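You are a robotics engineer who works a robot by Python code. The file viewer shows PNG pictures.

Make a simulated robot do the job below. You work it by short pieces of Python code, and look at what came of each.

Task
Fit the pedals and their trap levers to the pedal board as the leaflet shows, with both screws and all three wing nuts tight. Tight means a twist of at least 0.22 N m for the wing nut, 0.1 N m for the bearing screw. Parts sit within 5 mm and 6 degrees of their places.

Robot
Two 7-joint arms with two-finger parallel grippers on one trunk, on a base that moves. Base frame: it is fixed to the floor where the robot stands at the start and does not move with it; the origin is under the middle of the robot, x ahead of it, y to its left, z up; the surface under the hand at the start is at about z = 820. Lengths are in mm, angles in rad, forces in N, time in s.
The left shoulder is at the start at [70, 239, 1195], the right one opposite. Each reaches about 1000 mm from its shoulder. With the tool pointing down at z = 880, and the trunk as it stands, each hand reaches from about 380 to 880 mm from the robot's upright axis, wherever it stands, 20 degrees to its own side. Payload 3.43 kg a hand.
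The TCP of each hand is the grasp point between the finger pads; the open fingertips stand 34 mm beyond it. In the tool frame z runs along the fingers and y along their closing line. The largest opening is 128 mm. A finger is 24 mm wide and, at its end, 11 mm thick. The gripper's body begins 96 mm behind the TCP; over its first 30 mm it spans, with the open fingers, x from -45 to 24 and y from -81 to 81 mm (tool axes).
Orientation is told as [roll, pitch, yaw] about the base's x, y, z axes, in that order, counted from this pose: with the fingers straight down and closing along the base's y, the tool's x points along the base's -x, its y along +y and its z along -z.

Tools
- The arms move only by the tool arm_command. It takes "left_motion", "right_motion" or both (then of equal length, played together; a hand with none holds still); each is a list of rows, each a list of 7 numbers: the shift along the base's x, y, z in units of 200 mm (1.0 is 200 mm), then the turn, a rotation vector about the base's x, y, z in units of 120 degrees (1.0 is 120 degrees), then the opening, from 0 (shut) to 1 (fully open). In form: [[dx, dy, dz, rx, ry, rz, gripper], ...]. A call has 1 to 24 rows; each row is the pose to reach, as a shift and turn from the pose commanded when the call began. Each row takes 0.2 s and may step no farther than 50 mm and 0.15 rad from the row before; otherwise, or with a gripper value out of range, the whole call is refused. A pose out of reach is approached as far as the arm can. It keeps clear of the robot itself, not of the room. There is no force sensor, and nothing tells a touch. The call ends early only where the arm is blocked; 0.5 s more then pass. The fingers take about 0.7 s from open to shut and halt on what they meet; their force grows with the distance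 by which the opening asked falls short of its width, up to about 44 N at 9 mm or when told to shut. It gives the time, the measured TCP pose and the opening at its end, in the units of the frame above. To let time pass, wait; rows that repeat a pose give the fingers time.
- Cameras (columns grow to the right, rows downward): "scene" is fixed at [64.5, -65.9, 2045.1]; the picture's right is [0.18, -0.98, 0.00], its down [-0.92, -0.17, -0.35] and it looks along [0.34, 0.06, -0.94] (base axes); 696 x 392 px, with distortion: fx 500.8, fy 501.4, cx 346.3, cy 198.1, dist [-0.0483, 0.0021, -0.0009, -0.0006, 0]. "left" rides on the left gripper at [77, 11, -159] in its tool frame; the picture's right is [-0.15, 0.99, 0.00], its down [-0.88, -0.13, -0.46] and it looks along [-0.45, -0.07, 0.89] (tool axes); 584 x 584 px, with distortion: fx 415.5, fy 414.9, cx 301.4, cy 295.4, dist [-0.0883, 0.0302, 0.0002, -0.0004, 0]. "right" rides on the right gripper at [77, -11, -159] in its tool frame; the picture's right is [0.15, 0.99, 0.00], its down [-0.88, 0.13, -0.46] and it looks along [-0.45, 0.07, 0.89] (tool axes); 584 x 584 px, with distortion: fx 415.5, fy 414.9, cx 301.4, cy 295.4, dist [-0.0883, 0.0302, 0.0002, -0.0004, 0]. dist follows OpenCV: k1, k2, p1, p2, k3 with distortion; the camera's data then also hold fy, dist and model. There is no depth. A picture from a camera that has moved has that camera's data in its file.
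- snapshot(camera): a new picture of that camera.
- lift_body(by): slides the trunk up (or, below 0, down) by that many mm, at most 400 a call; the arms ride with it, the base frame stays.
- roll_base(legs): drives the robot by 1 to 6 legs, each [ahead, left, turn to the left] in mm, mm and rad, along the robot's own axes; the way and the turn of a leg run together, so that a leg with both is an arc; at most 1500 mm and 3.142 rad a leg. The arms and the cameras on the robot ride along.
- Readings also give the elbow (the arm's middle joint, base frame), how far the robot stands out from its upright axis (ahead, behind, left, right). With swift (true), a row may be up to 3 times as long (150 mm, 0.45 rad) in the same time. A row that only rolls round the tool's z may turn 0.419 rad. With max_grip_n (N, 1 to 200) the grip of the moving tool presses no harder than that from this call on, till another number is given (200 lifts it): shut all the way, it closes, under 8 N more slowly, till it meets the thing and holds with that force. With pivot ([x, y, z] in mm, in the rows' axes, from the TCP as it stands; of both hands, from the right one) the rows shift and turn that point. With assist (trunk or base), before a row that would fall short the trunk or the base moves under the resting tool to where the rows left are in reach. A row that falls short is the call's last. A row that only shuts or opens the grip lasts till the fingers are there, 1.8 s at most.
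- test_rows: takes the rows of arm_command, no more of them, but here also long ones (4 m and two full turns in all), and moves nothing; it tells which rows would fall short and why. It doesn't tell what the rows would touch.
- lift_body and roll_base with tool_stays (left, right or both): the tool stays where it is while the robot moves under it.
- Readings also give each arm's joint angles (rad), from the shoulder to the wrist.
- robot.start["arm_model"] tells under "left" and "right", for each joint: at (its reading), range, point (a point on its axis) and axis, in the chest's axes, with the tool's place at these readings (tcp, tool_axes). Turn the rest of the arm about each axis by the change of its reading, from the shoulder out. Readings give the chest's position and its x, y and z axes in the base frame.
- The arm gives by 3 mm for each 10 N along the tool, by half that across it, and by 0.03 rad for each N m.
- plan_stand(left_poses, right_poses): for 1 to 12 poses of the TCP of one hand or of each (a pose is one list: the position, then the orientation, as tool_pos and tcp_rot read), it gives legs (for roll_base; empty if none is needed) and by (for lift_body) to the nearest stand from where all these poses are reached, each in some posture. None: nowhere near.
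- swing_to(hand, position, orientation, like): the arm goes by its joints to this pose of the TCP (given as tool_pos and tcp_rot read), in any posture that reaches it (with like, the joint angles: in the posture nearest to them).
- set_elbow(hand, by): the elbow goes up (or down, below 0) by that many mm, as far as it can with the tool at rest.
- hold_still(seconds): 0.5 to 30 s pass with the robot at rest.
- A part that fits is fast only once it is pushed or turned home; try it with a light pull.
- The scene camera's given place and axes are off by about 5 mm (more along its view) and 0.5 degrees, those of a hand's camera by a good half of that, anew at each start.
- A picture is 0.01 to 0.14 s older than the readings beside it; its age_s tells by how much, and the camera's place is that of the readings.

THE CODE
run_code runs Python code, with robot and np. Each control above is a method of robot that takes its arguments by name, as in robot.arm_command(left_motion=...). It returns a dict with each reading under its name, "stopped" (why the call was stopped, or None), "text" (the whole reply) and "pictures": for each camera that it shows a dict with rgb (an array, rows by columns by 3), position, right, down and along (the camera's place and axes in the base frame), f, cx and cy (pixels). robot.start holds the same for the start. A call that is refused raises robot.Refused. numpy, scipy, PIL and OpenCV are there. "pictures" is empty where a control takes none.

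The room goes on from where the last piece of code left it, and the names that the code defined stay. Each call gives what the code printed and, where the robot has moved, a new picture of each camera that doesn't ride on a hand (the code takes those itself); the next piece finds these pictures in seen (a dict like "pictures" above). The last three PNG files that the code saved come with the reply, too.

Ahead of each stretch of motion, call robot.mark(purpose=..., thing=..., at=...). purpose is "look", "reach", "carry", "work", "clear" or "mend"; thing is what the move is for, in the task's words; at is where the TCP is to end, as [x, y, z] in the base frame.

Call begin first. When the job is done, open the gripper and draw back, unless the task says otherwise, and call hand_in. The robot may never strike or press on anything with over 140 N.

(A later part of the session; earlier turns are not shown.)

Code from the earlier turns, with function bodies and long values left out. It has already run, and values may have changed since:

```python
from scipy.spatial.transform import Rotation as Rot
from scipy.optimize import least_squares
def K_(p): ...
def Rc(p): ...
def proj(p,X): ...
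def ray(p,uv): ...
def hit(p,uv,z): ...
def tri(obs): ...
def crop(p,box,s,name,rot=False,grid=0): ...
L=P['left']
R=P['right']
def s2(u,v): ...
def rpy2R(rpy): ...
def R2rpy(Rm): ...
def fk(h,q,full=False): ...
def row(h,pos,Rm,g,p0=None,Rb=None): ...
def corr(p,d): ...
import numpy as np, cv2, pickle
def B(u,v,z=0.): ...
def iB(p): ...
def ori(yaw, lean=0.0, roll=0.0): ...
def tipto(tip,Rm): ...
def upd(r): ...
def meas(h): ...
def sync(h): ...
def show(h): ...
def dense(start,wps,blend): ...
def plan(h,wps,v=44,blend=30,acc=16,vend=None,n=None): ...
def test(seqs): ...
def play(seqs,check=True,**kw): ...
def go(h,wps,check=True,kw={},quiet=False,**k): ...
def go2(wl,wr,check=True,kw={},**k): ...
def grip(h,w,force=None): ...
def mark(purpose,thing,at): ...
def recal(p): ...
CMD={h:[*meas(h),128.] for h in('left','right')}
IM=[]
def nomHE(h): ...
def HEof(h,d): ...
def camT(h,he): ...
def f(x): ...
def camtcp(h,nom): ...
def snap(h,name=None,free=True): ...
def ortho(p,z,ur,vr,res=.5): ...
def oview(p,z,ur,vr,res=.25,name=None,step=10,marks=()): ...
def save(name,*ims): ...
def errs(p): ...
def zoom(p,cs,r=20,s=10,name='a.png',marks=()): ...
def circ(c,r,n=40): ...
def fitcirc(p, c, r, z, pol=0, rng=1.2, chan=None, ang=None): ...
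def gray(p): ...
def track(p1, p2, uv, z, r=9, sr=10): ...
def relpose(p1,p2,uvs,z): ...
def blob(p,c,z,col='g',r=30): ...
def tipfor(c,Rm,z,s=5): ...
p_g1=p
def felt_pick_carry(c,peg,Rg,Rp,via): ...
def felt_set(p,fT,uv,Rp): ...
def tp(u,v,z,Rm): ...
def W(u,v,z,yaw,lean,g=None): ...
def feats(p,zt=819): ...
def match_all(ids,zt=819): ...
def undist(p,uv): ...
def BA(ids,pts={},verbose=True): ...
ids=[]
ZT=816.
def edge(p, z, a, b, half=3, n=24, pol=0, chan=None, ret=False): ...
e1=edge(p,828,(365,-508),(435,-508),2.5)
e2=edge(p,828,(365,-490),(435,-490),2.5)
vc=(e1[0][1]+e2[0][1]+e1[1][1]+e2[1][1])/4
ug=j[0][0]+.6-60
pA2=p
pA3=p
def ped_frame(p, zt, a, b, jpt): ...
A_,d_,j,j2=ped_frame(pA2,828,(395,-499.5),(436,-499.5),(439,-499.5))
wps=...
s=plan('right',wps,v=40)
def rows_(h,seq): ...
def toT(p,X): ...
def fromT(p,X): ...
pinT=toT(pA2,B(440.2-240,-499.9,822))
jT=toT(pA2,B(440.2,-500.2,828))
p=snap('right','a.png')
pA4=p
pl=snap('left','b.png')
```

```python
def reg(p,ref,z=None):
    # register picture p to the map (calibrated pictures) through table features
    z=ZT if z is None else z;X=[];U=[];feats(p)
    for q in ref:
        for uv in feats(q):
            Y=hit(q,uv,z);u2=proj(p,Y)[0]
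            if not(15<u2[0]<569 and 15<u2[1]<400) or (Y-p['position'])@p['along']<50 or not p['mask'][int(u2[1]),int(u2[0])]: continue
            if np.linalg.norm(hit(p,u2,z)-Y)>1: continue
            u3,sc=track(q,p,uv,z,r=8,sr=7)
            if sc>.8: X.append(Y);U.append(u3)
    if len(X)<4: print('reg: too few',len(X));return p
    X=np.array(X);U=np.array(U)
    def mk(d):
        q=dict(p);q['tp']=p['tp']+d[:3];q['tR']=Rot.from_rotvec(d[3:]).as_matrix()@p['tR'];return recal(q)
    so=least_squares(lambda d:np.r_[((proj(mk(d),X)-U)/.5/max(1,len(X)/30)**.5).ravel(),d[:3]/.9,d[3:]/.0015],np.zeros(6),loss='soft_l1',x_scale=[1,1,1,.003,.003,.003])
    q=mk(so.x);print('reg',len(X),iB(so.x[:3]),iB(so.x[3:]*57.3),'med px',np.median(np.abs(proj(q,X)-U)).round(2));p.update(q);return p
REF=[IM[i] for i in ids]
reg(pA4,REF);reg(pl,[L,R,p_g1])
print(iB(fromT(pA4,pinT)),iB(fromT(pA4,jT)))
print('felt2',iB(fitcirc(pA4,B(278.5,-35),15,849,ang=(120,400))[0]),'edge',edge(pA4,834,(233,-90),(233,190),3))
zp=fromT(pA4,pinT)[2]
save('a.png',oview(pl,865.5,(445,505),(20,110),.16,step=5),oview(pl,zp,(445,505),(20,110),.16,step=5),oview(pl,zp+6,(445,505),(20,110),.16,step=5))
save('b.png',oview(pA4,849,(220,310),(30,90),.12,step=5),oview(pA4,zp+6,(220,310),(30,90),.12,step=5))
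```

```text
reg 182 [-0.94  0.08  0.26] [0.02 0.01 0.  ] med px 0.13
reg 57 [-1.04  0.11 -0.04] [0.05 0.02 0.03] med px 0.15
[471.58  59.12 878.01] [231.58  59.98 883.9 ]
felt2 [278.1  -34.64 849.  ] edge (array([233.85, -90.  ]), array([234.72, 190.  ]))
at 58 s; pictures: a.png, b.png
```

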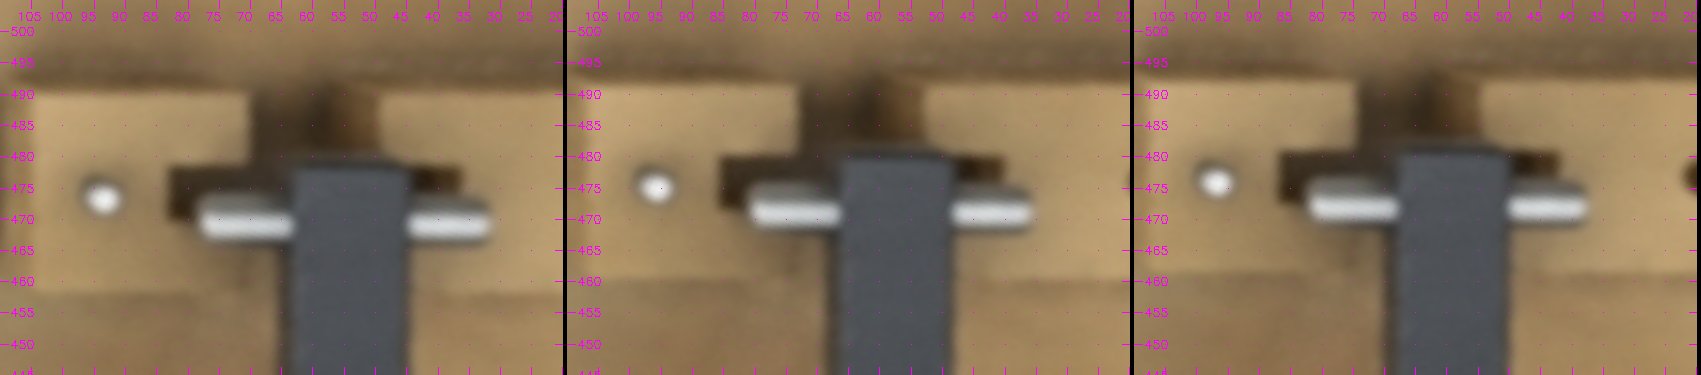

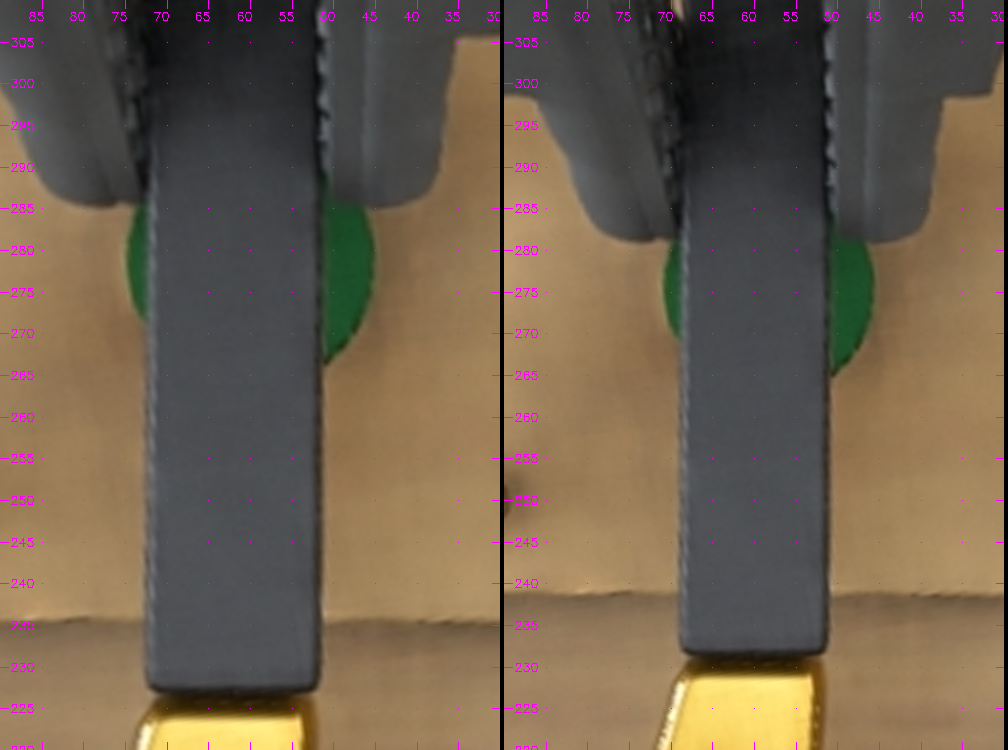

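```python
def yawR(Rm,deg): return Rot.from_euler('z',np.radians(deg)).as_matrix()@Rm
t0=CMD['right'][0].copy();Rn=yawR(CMD['right'][1],.32)
go('right',[[t0+B(2.4,0,-4),Rn,0],[t0+B(2.4,0,-24.5),Rn,0]],v=7,blend=2)
p=snap('right',free=False);errs(p);pA5=p;pl=snap('left');reg(pl,[L,R,p_g1]);reg(p,REF)
print(iB(fromT(p,pinT)),iB(fromT(p,jT)))
save('a.png',oview(pl,865.5,(445,505),(20,110),.16,step=5),oview(pl,855,(445,505),(20,110),.16,step=5),oview(pl,861,(445,505),(20,110),.16,step=5))
save('b.png',cv2.resize(pA4['rgb'][:420,180:440],None,fx=2.5,fy=2.5),cv2.resize(p['rgb'][:420,180:440],None,fx=2.5,fy=2.5))
```

```text
right tcp [287.2 116.3 888.9] tipB [296.9   60.56 855.62] err [0.38 1.42 2.22] [-0.13 -0.23  0.02] w 17.7 q [ 1.38 -0.07 -1.61  2.08 -1.57  1.56 -1.18] elb [490.6, -174.8, 1104.2] t 59.4
read-cmd [0.64 1.32 2.22] cam-cmd [0.06 0.29 2.15] rot [-0.11 -0.15 -0.  ]
reg 56 [-0.91 -0.38  0.04] [0.06 0.05 0.03] med px 0.13
reg 145 [-1.18 -0.65  0.09] [-0.01  0.   -0.01] med px 0.13
[474.09  60.62 855.48] [234.09  59.37 861.44]
at 59 s; pictures: scene, a.png, b.png
```

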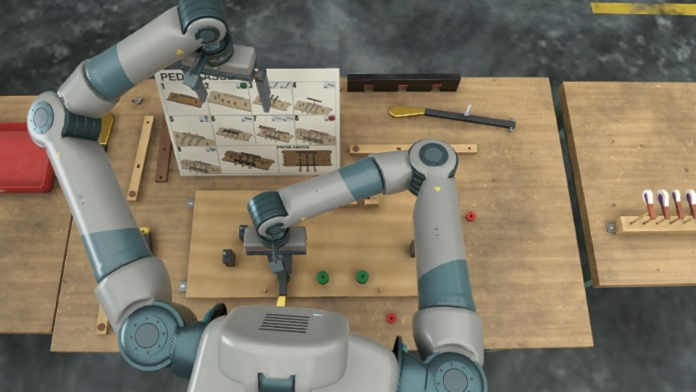

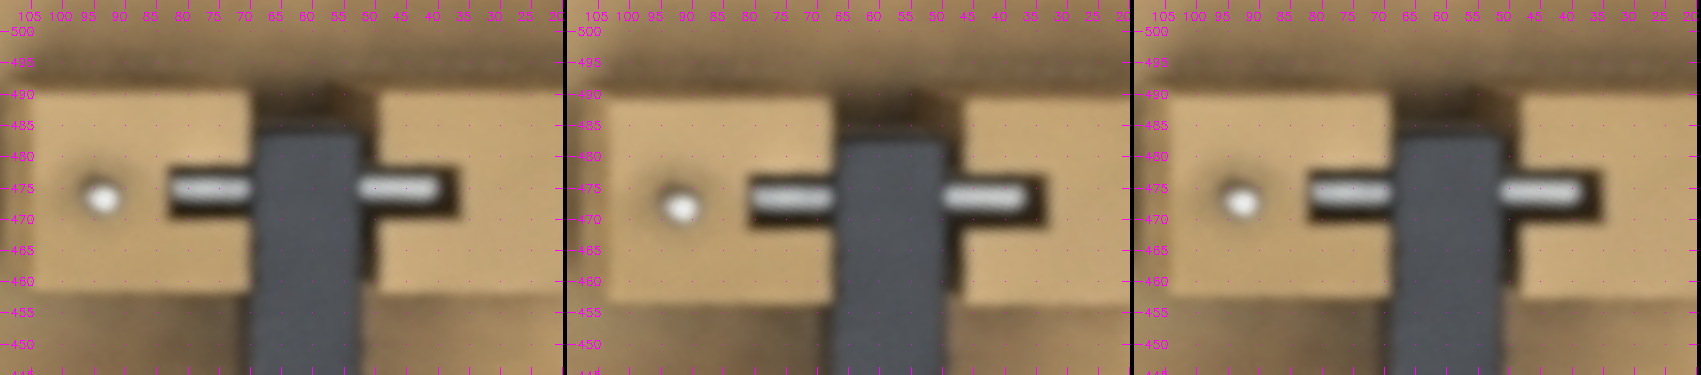

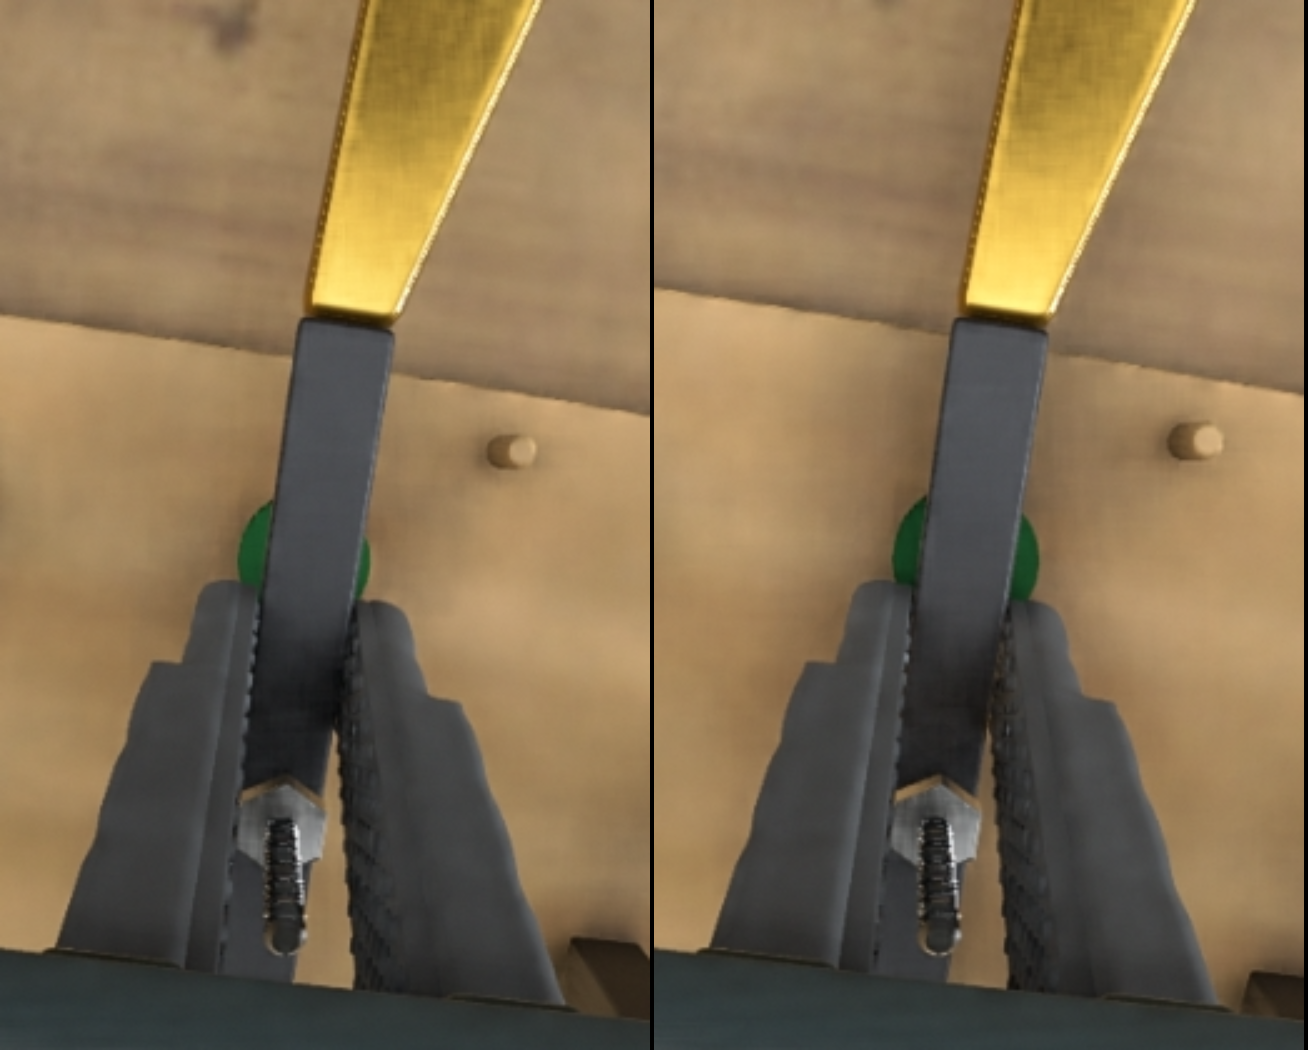

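```python
mark('clear','pedal',CMD['right'][0]+[0,0,95])
grip('right',40)
p=snap('right',free=False);errs(p);pA6=p
mark('reach','pedal',W(727,-370,820,-99.5,12)[0])
t0=CMD['right'][0].copy()
go('right',[[t0+[0,0,125],None,42],W(560,-250,985,-65,12,42),W(727,-368,945,-99.5,12,42),W(727,-368,872,-99.5,12,42)],blend=25)
p=snap('right','a.png');errs(p);pC1=p
pl=snap('left');reg(pl,[L,R,p_g1])
save('b.png',oview(pl,861,(400,505),(20,110),.2,step=5),oview(p,828,(690,770),(-440,-290),.2,step=10))
```

```text
right tcp [287.5 116.2 888.4] tipB [297.11  60.47 855.13] err [0.68 1.32 1.72] [-0.04 -0.09  0.  ] w 39.7 q [ 1.37 -0.07 -1.62  2.08 -1.57  1.56 -1.18] elb [486.0, -176.6, 1103.5] t 60.0
read-cmd [0.92 1.17 1.72] cam-cmd [-0.71 -0.33  0.11] rot [-0.02 -0.06 -0.01]
right tcp [ 783.3 -232.5  906.2] tipB [ 727.2  -367.69  872.91] err [0.27 0.52 0.94] [-0.32  0.16  0.26] w 42.2 q [ 1.42  0.46 -1.39  0.94 -1.56  1.49 -1.14] elb [464.4, -406.6, 1145.5] t 65.2
read-cmd [0.36 0.46 0.94] cam-cmd [-1.35  1.94 -0.94] rot [-0.25  0.24  0.2 ]
reg 54 [-1.08 -0.53  0.26] [-0.06  0.04  0.  ] med px 0.13
at 65 s; pictures: scene, a.png, b.png
```

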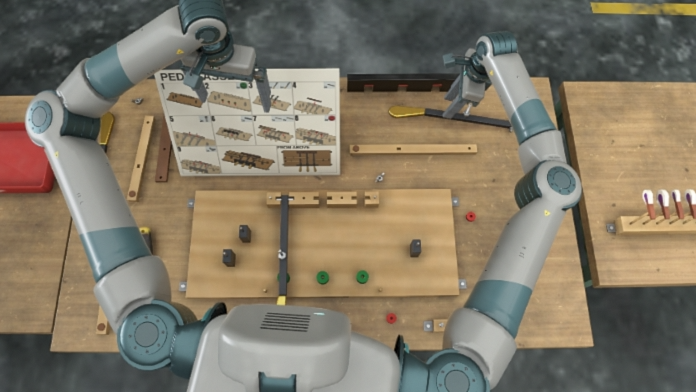

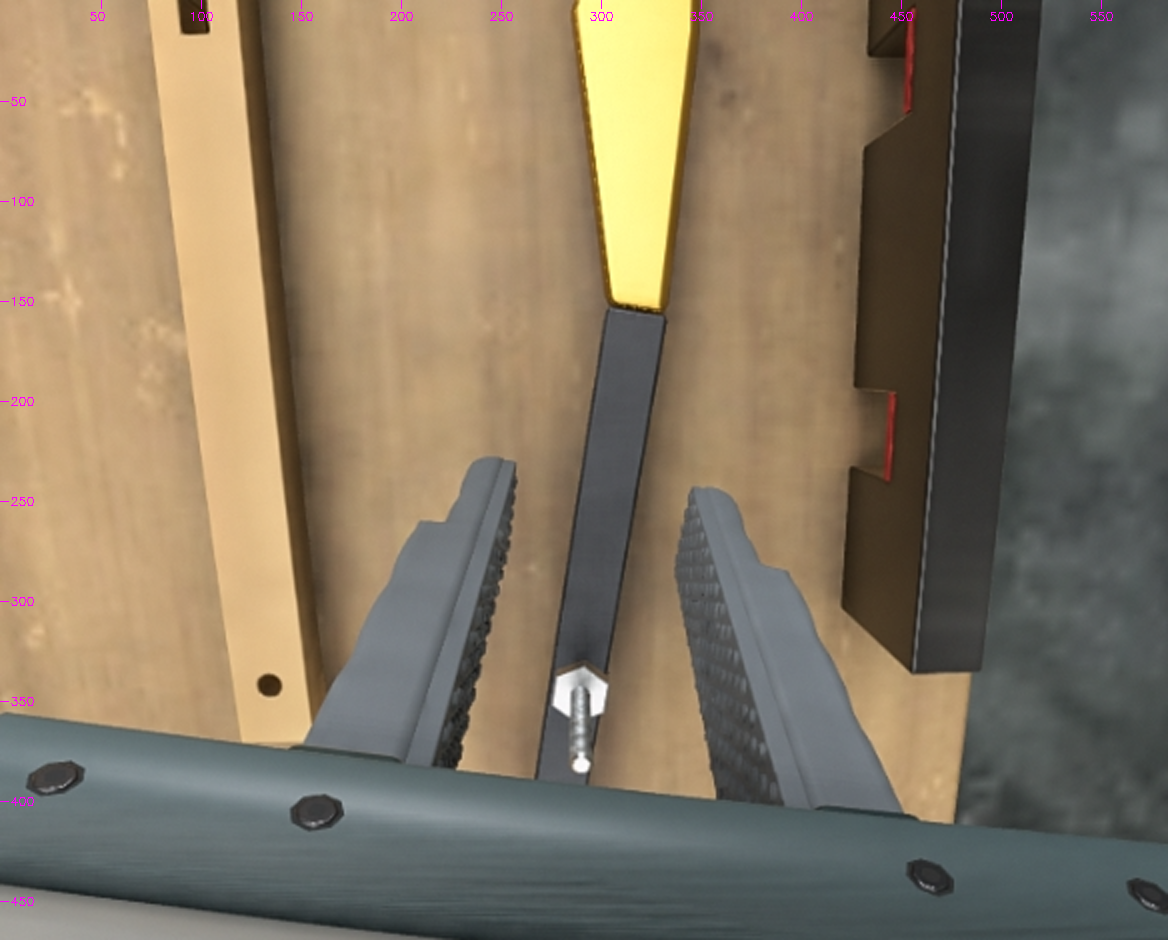

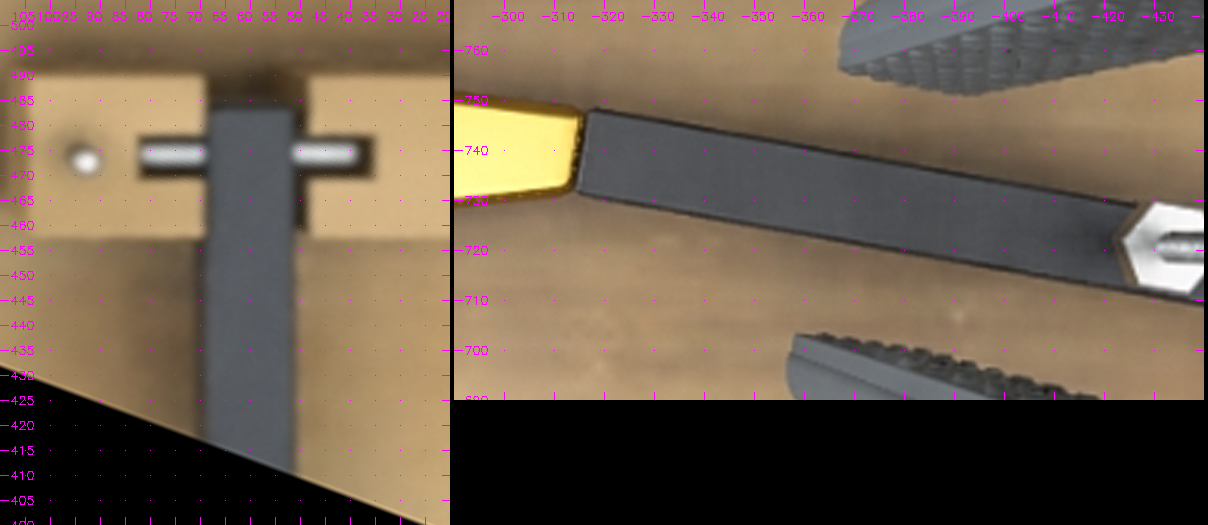

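```python
A_,d_,j,j2=ped_frame(pC1,828,(723.6,-410),(738.8,-320),(739.6,-315.3))
print('rod',iB(hit(pC1,s2(581,765),896.2)),iB(hit(pC1,s2(581,692),853)))
J=A_+d_*(((j[0]+j[1])/2-A_)@d_+.6);G=J-60*d_;yw=np.degrees(np.arctan2(d_[1],d_[0]))-180;print(J,G,yw)
go('right',[W(G[0],G[1],845,yw,12,38),W(G[0],G[1],819,yw,12,36)],v=25,blend=10)
grip('right',0,200)
p=snap('right','a.png',free=False);errs(p);pC2=p
A_,d_,j,j2=ped_frame(p,828,J-45*d_,J-4*d_,J)
print(iB(p['tp']+34*p['tR'][:,2]),np.degrees(np.arctan2(*iB(p['tR'][:,1])[[1,0]])))
```

```text
widths 17.01823300339377 17.223530264809114 dir 79.89392980940202 j (array([ 733.64, -314.58]), array([ 745.48, -316.51])) (array([ 745.79, -314.69]), array([ 733.94, -312.78]))
rod [ 720.88 -423.53  896.2 ] [ 721.14 -422.34  853.  ]
[ 739.55 -314.93] [ 729.02 -374.  ] -100.10607019059798
right tcp [ 786.8 -238.4  855.2] tipB [ 729.63 -374.12  821.91] err [0.74 0.14 2.94] [-0.26  0.22 -0.09] w 36.4 q [ 1.36  0.44 -1.4   0.87 -1.58  1.43 -1.18] elb [465.6, -391.6, 1117.7] t 66.7
right tcp [ 786.7 -238.1  856.4] tipB [ 729.78 -373.88  823.11] err [0.64 0.44 4.14] [-0.31 -0.12 -0.1 ] w 17.8 q [ 1.36  0.44 -1.4   0.86 -1.58  1.42 -1.19] elb [465.1, -391.8, 1120.1] t 67.3
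read-cmd [0.71 0.32 4.14] cam-cmd [1.43 0.14 3.18] rot [-0.34 -0.   -0.1 ]
widths 17.129689402924026 17.176946367580168 dir 79.98241845366714 j (array([ 733.52, -314.57]), array([ 745.34, -316.59])) (array([ 745.65, -314.9 ]), array([ 733.85, -312.69]))
[ 730.1  -373.97  822.62] -10.2099617018388
at 67 s; pictures: scene, a.png
```

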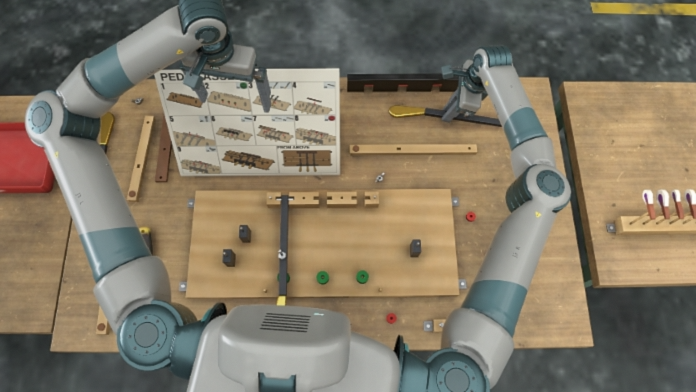

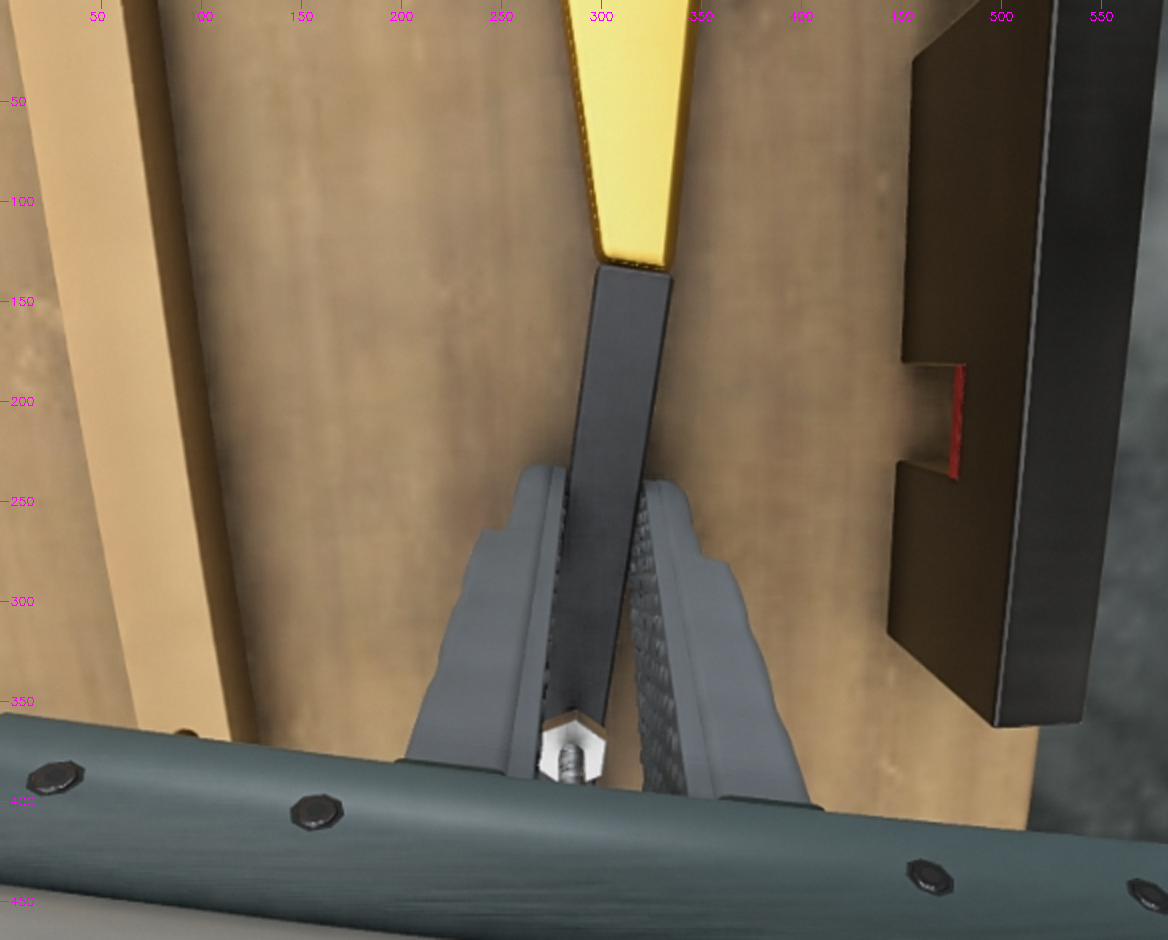

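```python
def ped_T(p,A_,d_,j):
    J=A_+d_*(((j[0]+j[1])/2-A_)@d_+.6);dt=iB(p['tR'][:,0])[:2];dt/=np.linalg.norm(dt);d=(dt+d_)/np.linalg.norm(dt+d_)
    return toT(p,B(*(J-240*d),822)),toT(p,B(*J,828))
pinT,jT=ped_T(pC2,A_,d_,j);print(pinT,jT)
Rf=ori(0,12);end=B(474.3,-130.3,878)-Rf@pinT;print(iB(end+34*Rf[:,2]))
mark('carry','pedal',end-[0,0,23])
t0=CMD['right'][0].copy()
go('right',[[t0+[0,0,110],None,0],W(560,-280,955,-55,12,0),W(370,-150,950,-5,12,0),[end+[0,0,35],Rf,0],[end,Rf,0]],v=40)
p=snap('right','a.png');errs(p);pC4=p;pl=snap('left');reg(p,REF);reg(pl,[L,R,p_g1]);print(iB(fromT(p,pinT)),iB(fromT(p,jT)))
zp=fromT(p,pinT)[2]
save('b.png',oview(p,849,(220,310),(-160,-100),.12,step=5),oview(p,zp+6,(220,310),(-160,-100),.12,step=5),oview(pl,zp,(445,505),(-160,-100),.12,step=5))
```

```text
[-176.68    0.06   -1.84] [59.58 -0.36 40.8 ]
[ 294.03 -130.36  879.68]
right tcp [320.  -72.2 914.5] tipB [ 293.8  -130.57  881.25] err [-0.13 -0.28  1.56] [ 0.04  0.1  -0.1 ] w 17.9 q [ 1.33  0.42 -1.49  2.41 -1.52  1.68 -1.33] elb [463.4, -383.5, 1102.6] t 72.0
read-cmd [-0.18 -0.25  1.56] cam-cmd [-1.54 -0.36  0.08] rot [ 0.03  0.15 -0.22]
reg 179 [-0.64 -0.32  0.83] [-0.    0.01  0.04] med px 0.15
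reg 57 [-1.08 -0.71  0.32] [-0.05  0.03 -0.  ] med px 0.15
[ 472.99 -131.38  878.9 ] [ 233.05 -131.02  886.98]
at 72 s; pictures: scene, a.png, b.png
```

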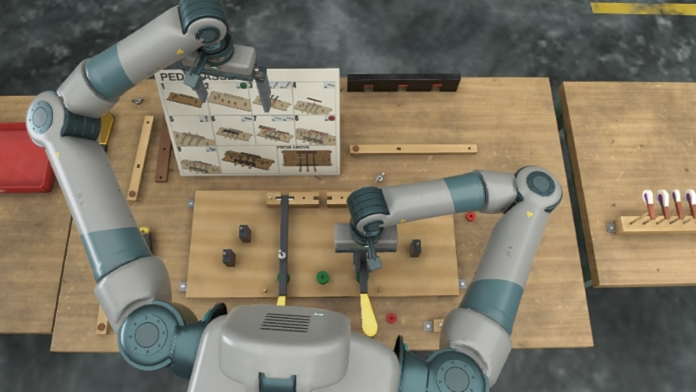

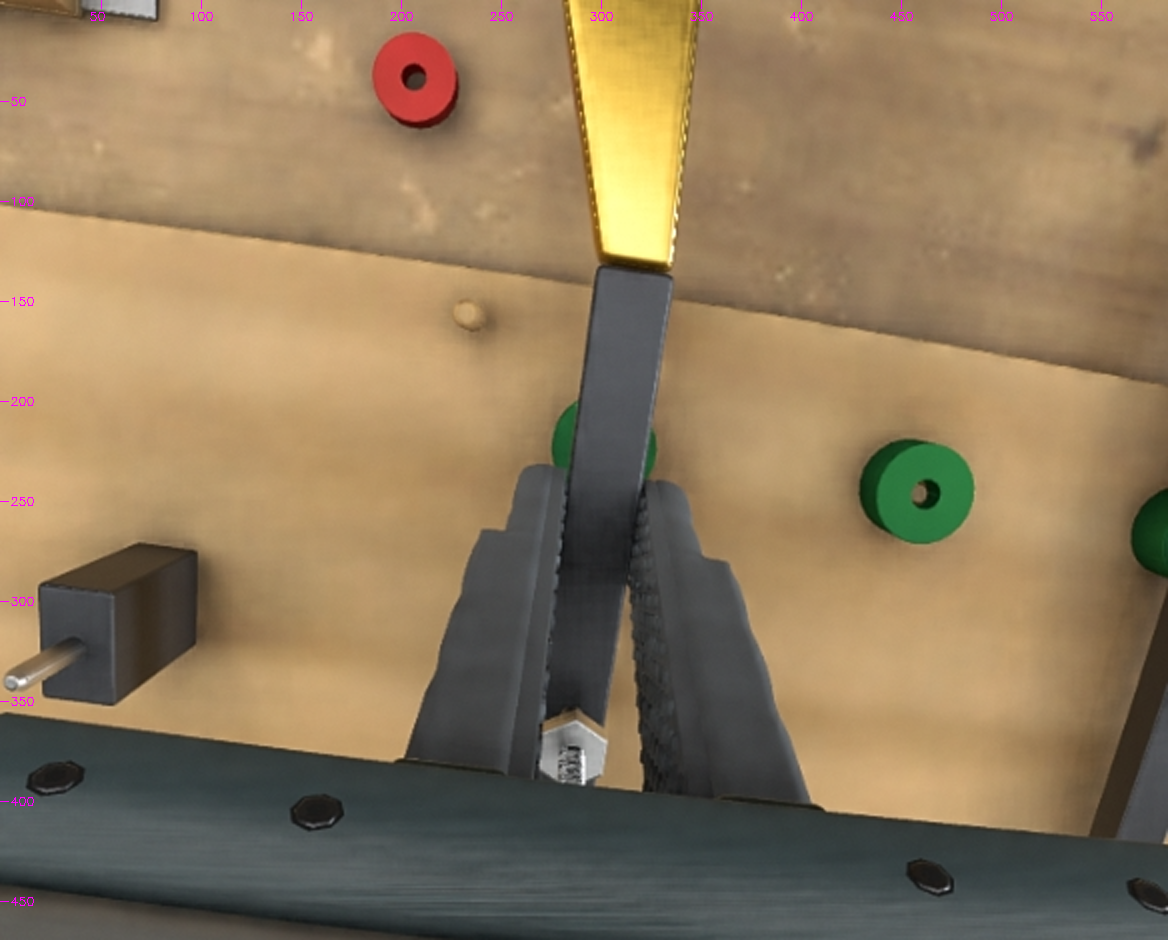

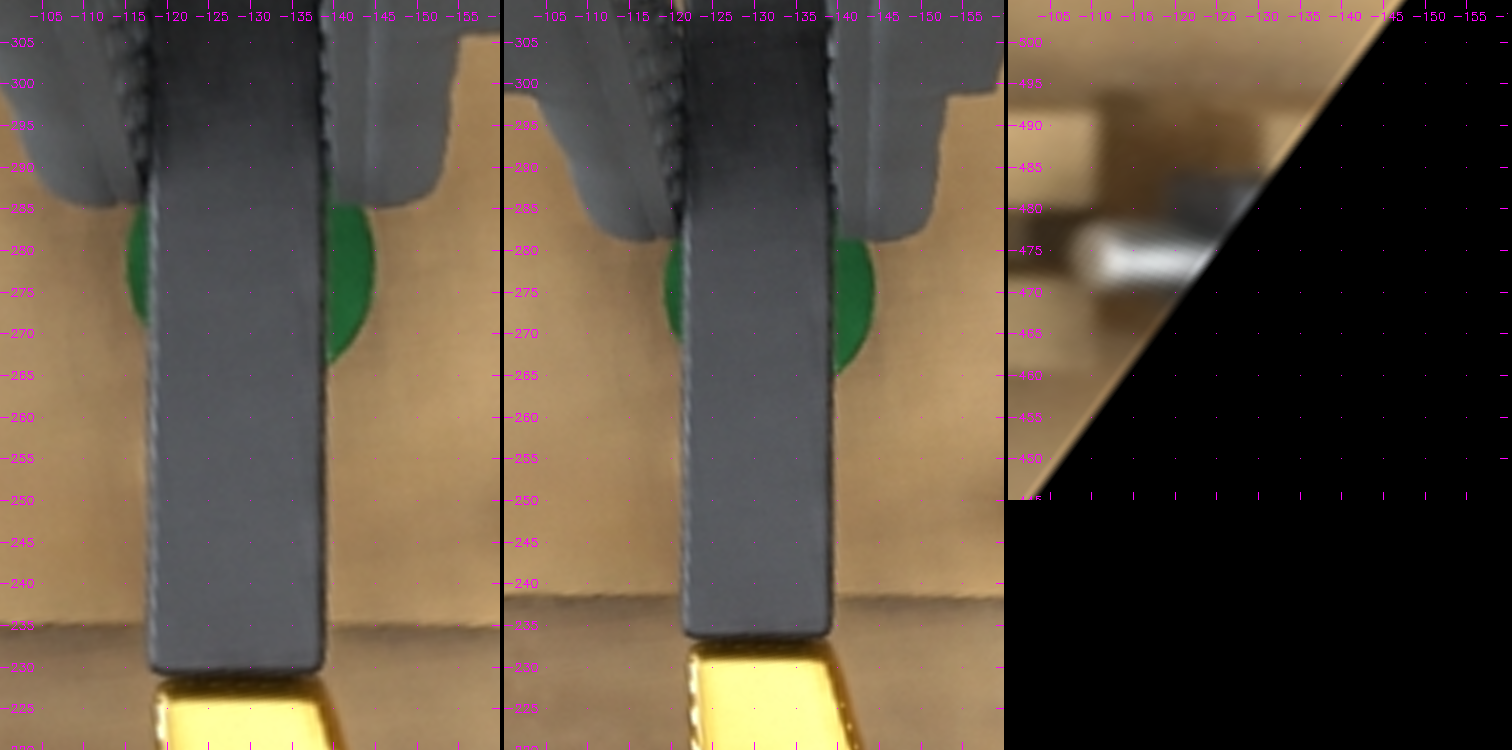

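```python
t0=CMD['right'][0].copy();Rn=yawR(CMD['right'][1],.25)
go('right',[[t0+B(.7,.4,-4),Rn,0],[t0+B(.7,.4,-26),Rn,0]],v=7,blend=2)
p=snap('right',free=False);errs(p);pC5=p;pl=snap('left');reg(pl,[L,R,p_g1]);reg(p,REF)
print(iB(fromT(p,pinT)),iB(fromT(p,jT)))
save('b.png',cv2.resize(pC4['rgb'][:420,180:440],None,fx=2,fy=2),cv2.resize(p['rgb'][:420,180:440],None,fx=2,fy=2),oview(pl,865.5,(445,505),(-160,-90),.14,step=5))
```

```text
right tcp [318.6 -70.4 890.5] tipB [ 293.39 -128.63  857.12] err [-1.62  1.3   3.02] [ 0.13 -0.99 -0.1 ] w 17.9 q [ 1.29  0.41 -1.53  2.41 -1.61  1.67 -1.34] elb [460.6, -384.8, 1081.4] t 73.1
read-cmd [-1.35  1.58  3.02] cam-cmd [-1.03  1.13  2.97] rot [-0.12 -0.98 -0.08]
reg 55 [-1.25 -0.57  0.48] [-0.05  0.04 -0.01] med px 0.13
reg 116 [-0.14 -0.63 -0.04] [-0.   -0.01  0.01] med px 0.21
[ 473.67 -128.89  858.48] [ 233.62 -130.07  861.77]
at 73 s; pictures: scene, b.png
```

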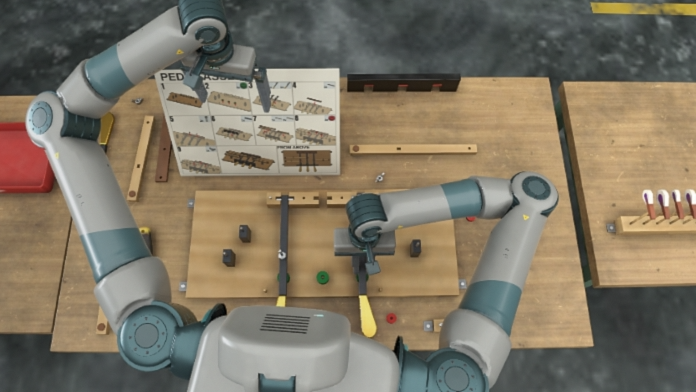

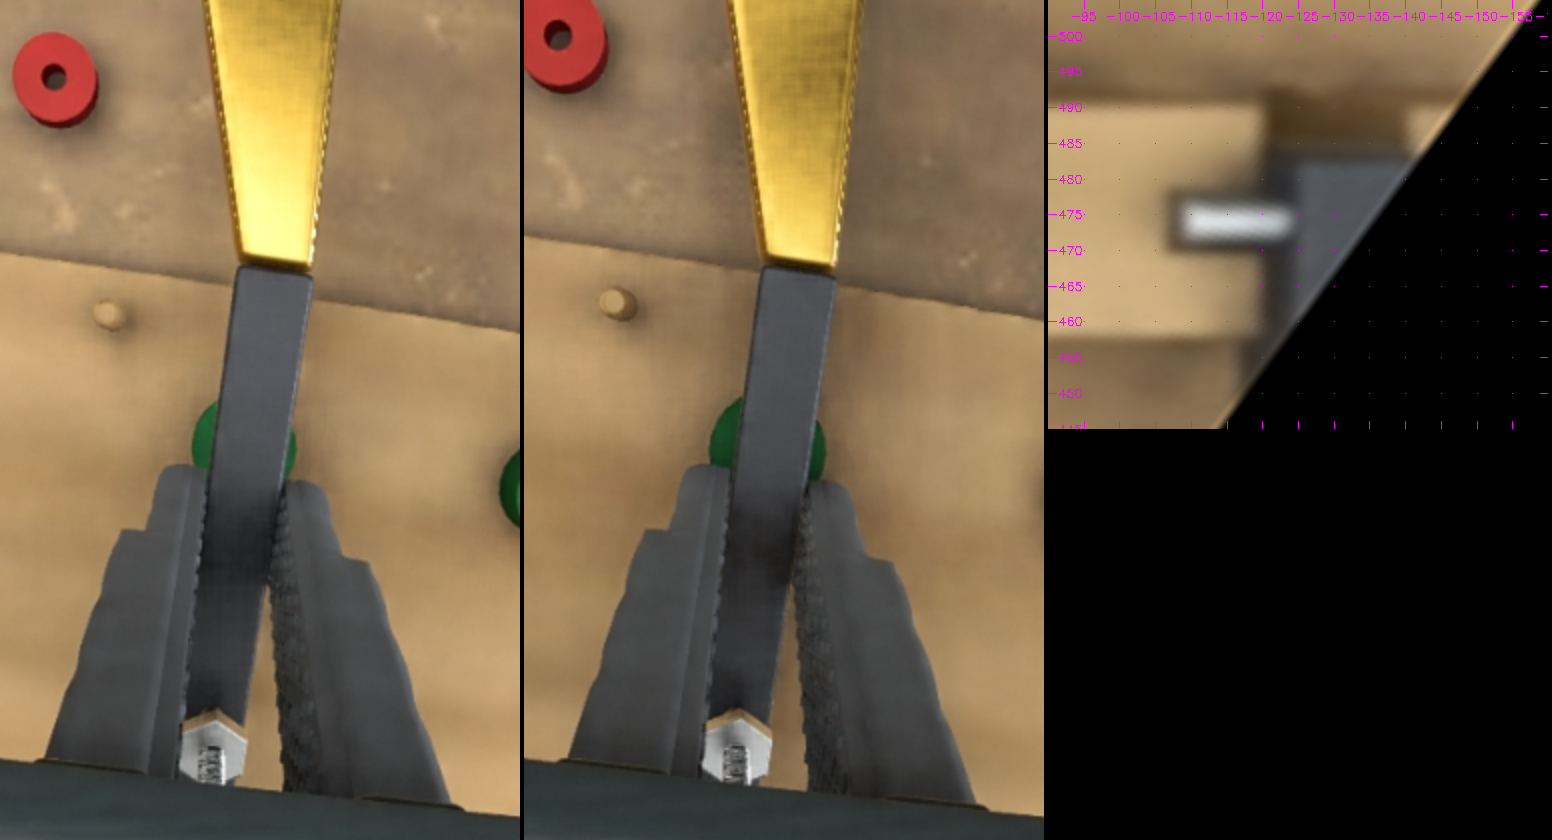

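```python
def outline(p,rows):
    im=p['rgb'].astype('f4');out=[]
    for y in rows:
        s=(im[y-1:y+2,260:380,0]-im[y-1:y+2,260:380,2]).mean(0)/(im[y-1:y+2,260:380,0].mean(0)+1);k=np.where(s>.55)[0]
        a,b=k.min(),k.max();out.append((260+a-(s[a]-.55)/(s[a]-s[a-1]),260+b+(s[b]-.55)/(s[b]-s[b+1])))
    return np.array(out)
rows=[3,20,40,60,80,100,120]
for q in(pC2,pC4,pC5): o=outline(q,rows);print(o[:,1]-o[:,0],o.mean(1))
for q in(pA2,pA4,pA5,pA6): o=outline(q,rows);print(o[:,1]-o[:,0],o.mean(1))
save('a.png',*zoom(pC4,[(317,133),(287,372)],r=25,s=8,name=None),*zoom(pC5,[(317,133),(287,372)],r=25,s=8,name=None))
zoom(pl,[(20,142)],r=30,s=14,name='b.png');
```

```text
[69.42 65.35 60.67 56.05 50.88 46.37 41.6 ] [314.83 315.06 315.44 315.83 316.18 316.53 316.93]
[68.46 64.88 60.62 55.85 50.73 43.25 40.99] [315.34 315.31 315.74 316.29 316.41 315.31 316.74]
[67.91 64.13 59.91 54.78 50.09 45.75 38.09] [314.69 314.98 315.4  315.87 316.22 316.66 315.29]
Traceback (most recent call last):
  File "code39", line 10, in <module>
    for q in(pA2,pA4,pA5,pA6): o=outline(q,rows);print(o[:,1]-o[:,0],o.mean(1))
                                 ~~~~~~~^^^^^^^^
  File "code39", line 6, in outline
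    a,b=k.min(),k.max();out.append((260+a-(s[a]-.55)/(s[a]-s[a-1]),260+b+(s[b]-.55)/(s[b]-s[b+1])))
                                                                                          ~^^^^^
IndexError: index 120 is out of bounds for axis 0 with size 120
at 73 s; pictures: none, as the robot has not moved
```

```python
mark('clear','pedal',CMD['right'][0]+[0,0,95])
grip('right',40)
p=snap('right','a.png',free=False);errs(p);pC6=p;pl0=pl;pl=snap('left');reg(pl,[L,R,p_g1]);reg(p,REF)
save('b.png',oview(pl0,865.5,(445,505),(-160,-90),.14,step=5),oview(pl,865.5,(445,505),(-160,-90),.14,step=5))
print('rodC',iB(hit(p,s2(572,748),886)))
```

```text
right tcp [320.6 -71.  888.3] tipB [ 294.68 -129.6   855.04] err [0.38 0.7  0.82] [-0.05 -0.04 -0.04] w 40.0 q [ 1.29  0.42 -1.53  2.39 -1.6   1.67 -1.36] elb [457.3, -384.7, 1078.9] t 74.0
read-cmd [0.51 0.62 0.82] cam-cmd [0.06 0.13 0.35] rot [-0.13  0.05 -0.05]
reg 55 [-1.19 -0.81  0.56] [-0.02  0.03 -0.  ] med px 0.13
reg 124 [-0.79  0.33 -0.26] [0.02 0.01 0.01] med px 0.18
rodC [ 342.31 -129.09  886.  ]
at 74 s; pictures: scene, a.png, b.png
```

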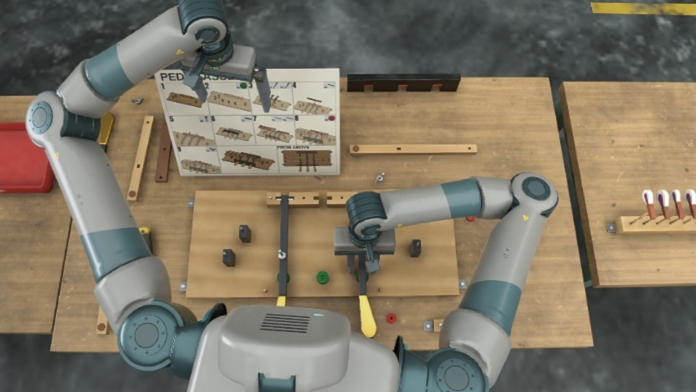

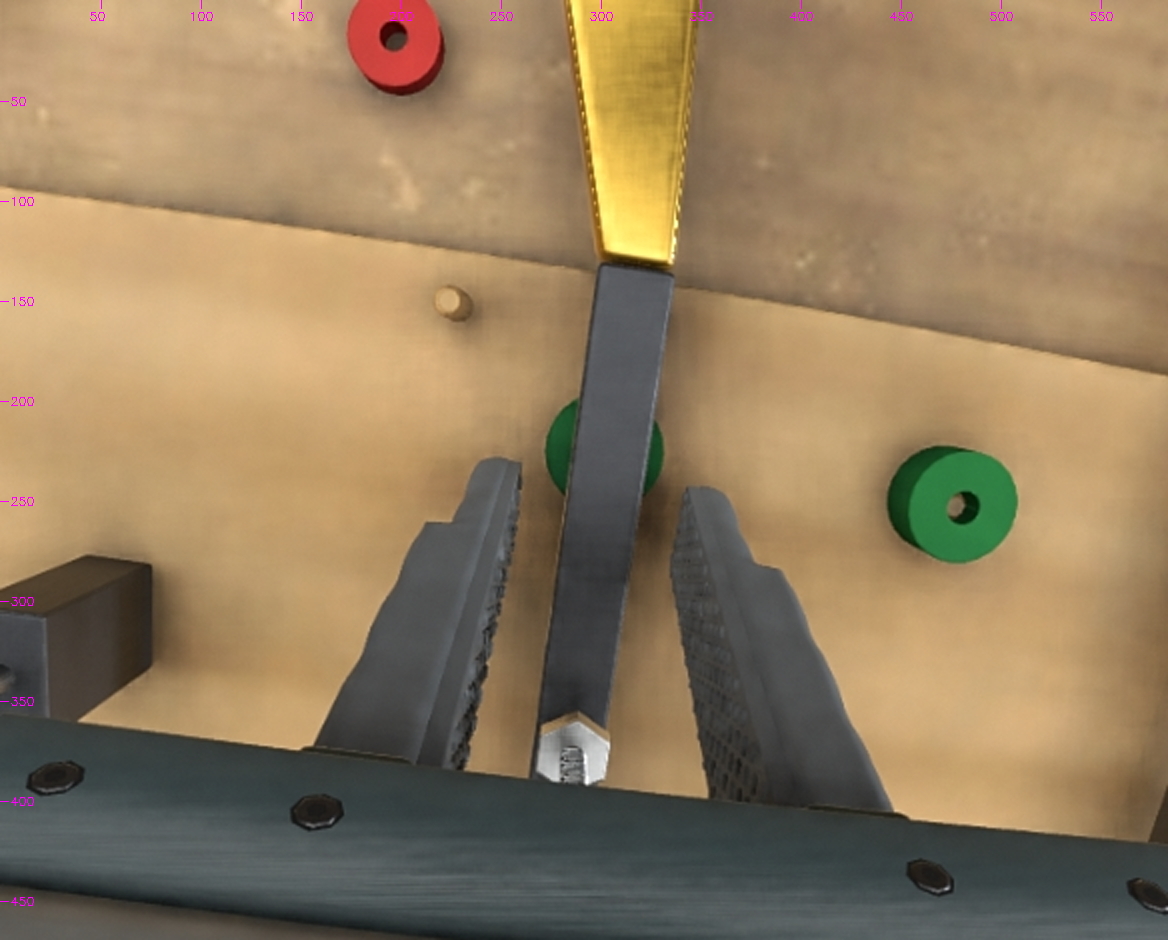

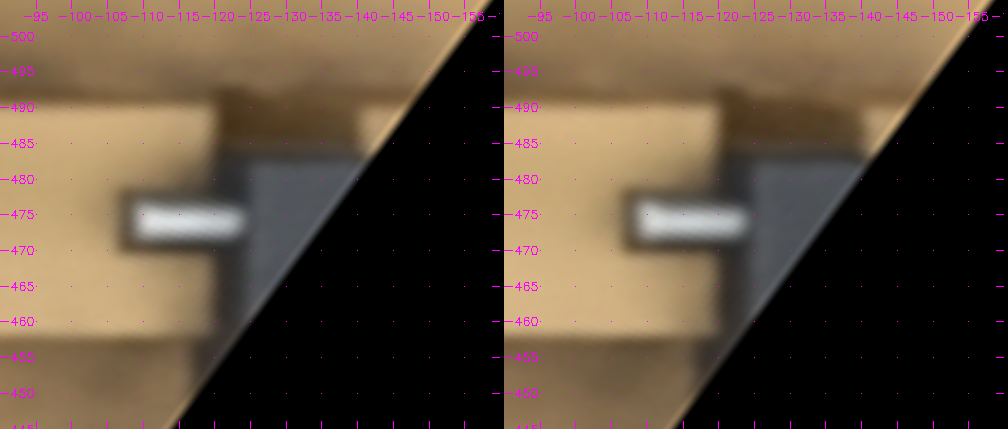

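```python
def barline(p,u0,u1,v,zf):
    o=[]
    for a in np.linspace(u0,u1,6):
        z=zf(a);e1=edge(p,z,(a-5,v+8.6),(a+5,v+8.6),2,n=10);e2=edge(p,z,(a-5,v-8.6),(a+5,v-8.6),2,n=10)
        o.append((a,(e1[0][1]+e1[1][1])/2,(e2[0][1]+e2[1][1])/2))
    o=np.array(o);print(o.T);c=np.polyfit(o[:,0],o[:,1:].mean(1),1);print('slope deg',np.degrees(c[0]),'at pin',np.polyval(c,474.3),'at felt',np.polyval(c,278.5))
barline(pC6,242,325,-129.7,lambda u:861+(u-278)*.045)
print('felt3',iB(fitcirc(pC6,B(278.5,-130),15,849,ang=(55,125))[0]),iB(fitcirc(pC6,B(278.5,-130),15,849,ang=(235,305))[0]),'felt2',iB(fitcirc(pC6,B(278.5,-35),15,849,ang=(0,180))[0]),'edge',edge(pC6,834,(233,-250),(233,10),3))
reg(pA6,REF);barline(pA6,242,305,60,lambda u:861+(u-278)*.012);print(edge(pA6,834,(233,-70),(233,200),3))
for q in(R,L):
    print([edge(q,865.5,(460,v),(469,v),2.5,n=10)[0][1].round(2) for v in(70,49.5,-25,-45.5,-120,-140.5) if 5<proj(q,B(470,v,865))[0][0]<580],edge(q,865.5,(490,-48),(490,-118),3),edge(q,865.5,(490,40),(490,-22),3))
zoom(p_g1,[(460,35)],r=35,s=14,name='b.png');
```

```text
[[ 242.    258.6   275.2   291.8   308.4   325.  ]
 [-120.43 -121.08 -120.08 -119.99 -120.48 -120.68]
 [-138.3  -138.22 -137.33 -138.06 -137.96 -137.92]]
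slope deg 0.12918827374672812 at pin -128.7800601505403 at felt -129.22154230183617
felt3 [ 277.96 -130.    849.  ] [ 278.01 -129.98  849.  ] felt2 [278.22 -33.82 849.  ] edge (array([ 233.4, -250. ]), array([233.95,  10.  ]))
reg 150 [-0.68 -0.71 -0.57] [-0. -0. -0.] med px 0.17
[[242.   254.6  267.2  279.8  292.4  305.  ]
 [ 67.49  67.48  68.06  68.49  68.52  68.68]
 [ 50.32  50.4   50.24  50.83  50.81  50.79]]
slope deg 0.8883158047973084 at pin 62.45637977972655 at felt 59.4206896109664
(array([233.82, -70.  ]), array([234.81, 200.  ]))
[np.float64(-23.56), np.float64(-45.02), np.float64(-118.9), np.float64(-139.97)] (array([490.21, -48.  ]), array([ 490.17, -118.  ])) (array([490.18,  40.  ]), array([490.72, -22.  ]))
[np.float64(70.62), np.float64(49.68), np.float64(-24.72), np.float64(-45.43), np.float64(-119.58)] (array([490.46, -48.  ]), array([ 489.94, -118.  ])) (array([490.28,  40.  ]), array([490.32, -22.  ]))
at 74 s; pictures: b.png
```

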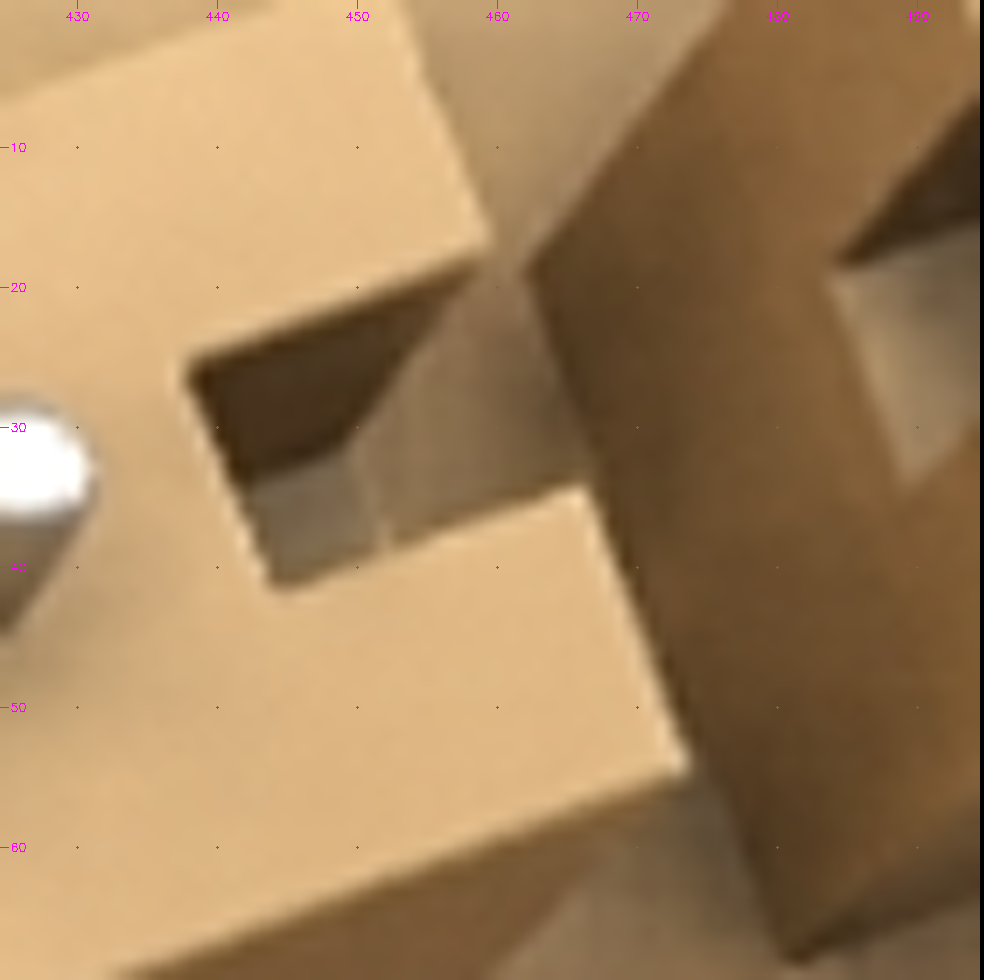

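```python
p=pC6;tipn=iB(p['tp']+34*p['tR'][:,2]);yw=np.degrees(np.arctan2(*iB(-p['tR'][:,0])[[1,0]]));print(tipn,yw,iB(fromT(p,pinT)))
def rotabout(pose,c,rv):
    Q=Rot.from_rotvec(rv).as_matrix();return [c+Q@(pose[0]-c),Q@pose[1],pose[2]]
mark('mend','pedal',CMD['right'][0])
grip('right',0)
a=[CMD['right'][0]+B(0,-130.2-tipn[1],0),yawR(CMD['right'][1],-yw-.05),0]
b=rotabout(a,B(278.5,-130,849),B(0,1,0)*np.radians(2.9))
go('right',[a,b],v=5,blend=0)
p=snap('right',free=False);errs(p);pC7=p;pl=snap('left');reg(pl,[L,R,p_g1]);reg(p,REF);print(iB(fromT(p,pinT)))
save('b.png',oview(pl0,865.5,(445,505),(-160,-90),.14,step=5),oview(pl,865.5,(445,505),(-160,-90),.14,step=5))
```

```text
[ 293.62 -129.55  854.56] 0.18816134624247532 [ 473.89 -128.83  852.68]
right tcp [320.4 -70.8 888.2] tipB [ 294.35 -129.46  854.98] err [0.18 0.9  0.72] [-0.27  0.21 -0.12] w 17.8 q [ 1.29  0.42 -1.53  2.39 -1.59  1.67 -1.36] elb [457.3, -384.7, 1078.9] t 74.5
right tcp [321.4 -70.  886.2] tipB [ 293.97 -128.66  853.34] err [-0.82  1.98 -0.09] [0.11 0.02 0.04] w 17.9 q [ 1.28  0.43 -1.53  2.35 -1.57  1.66 -1.4 ] elb [452.5, -389.5, 1083.6] t 75.9
read-cmd [-0.44  2.1  -0.09] cam-cmd [ 0.02  0.89 -0.77] rot [ 0.08 -0.05 -0.02]
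reg 55 [-1.16 -0.6   0.51] [-0.    0.03  0.  ] med px 0.14
reg 126 [-1.33 -0.71  0.47] [ 0.02  0.02 -0.01] med px 0.19
[ 472.84 -129.93  842.76]
at 76 s; pictures: scene, b.png
```

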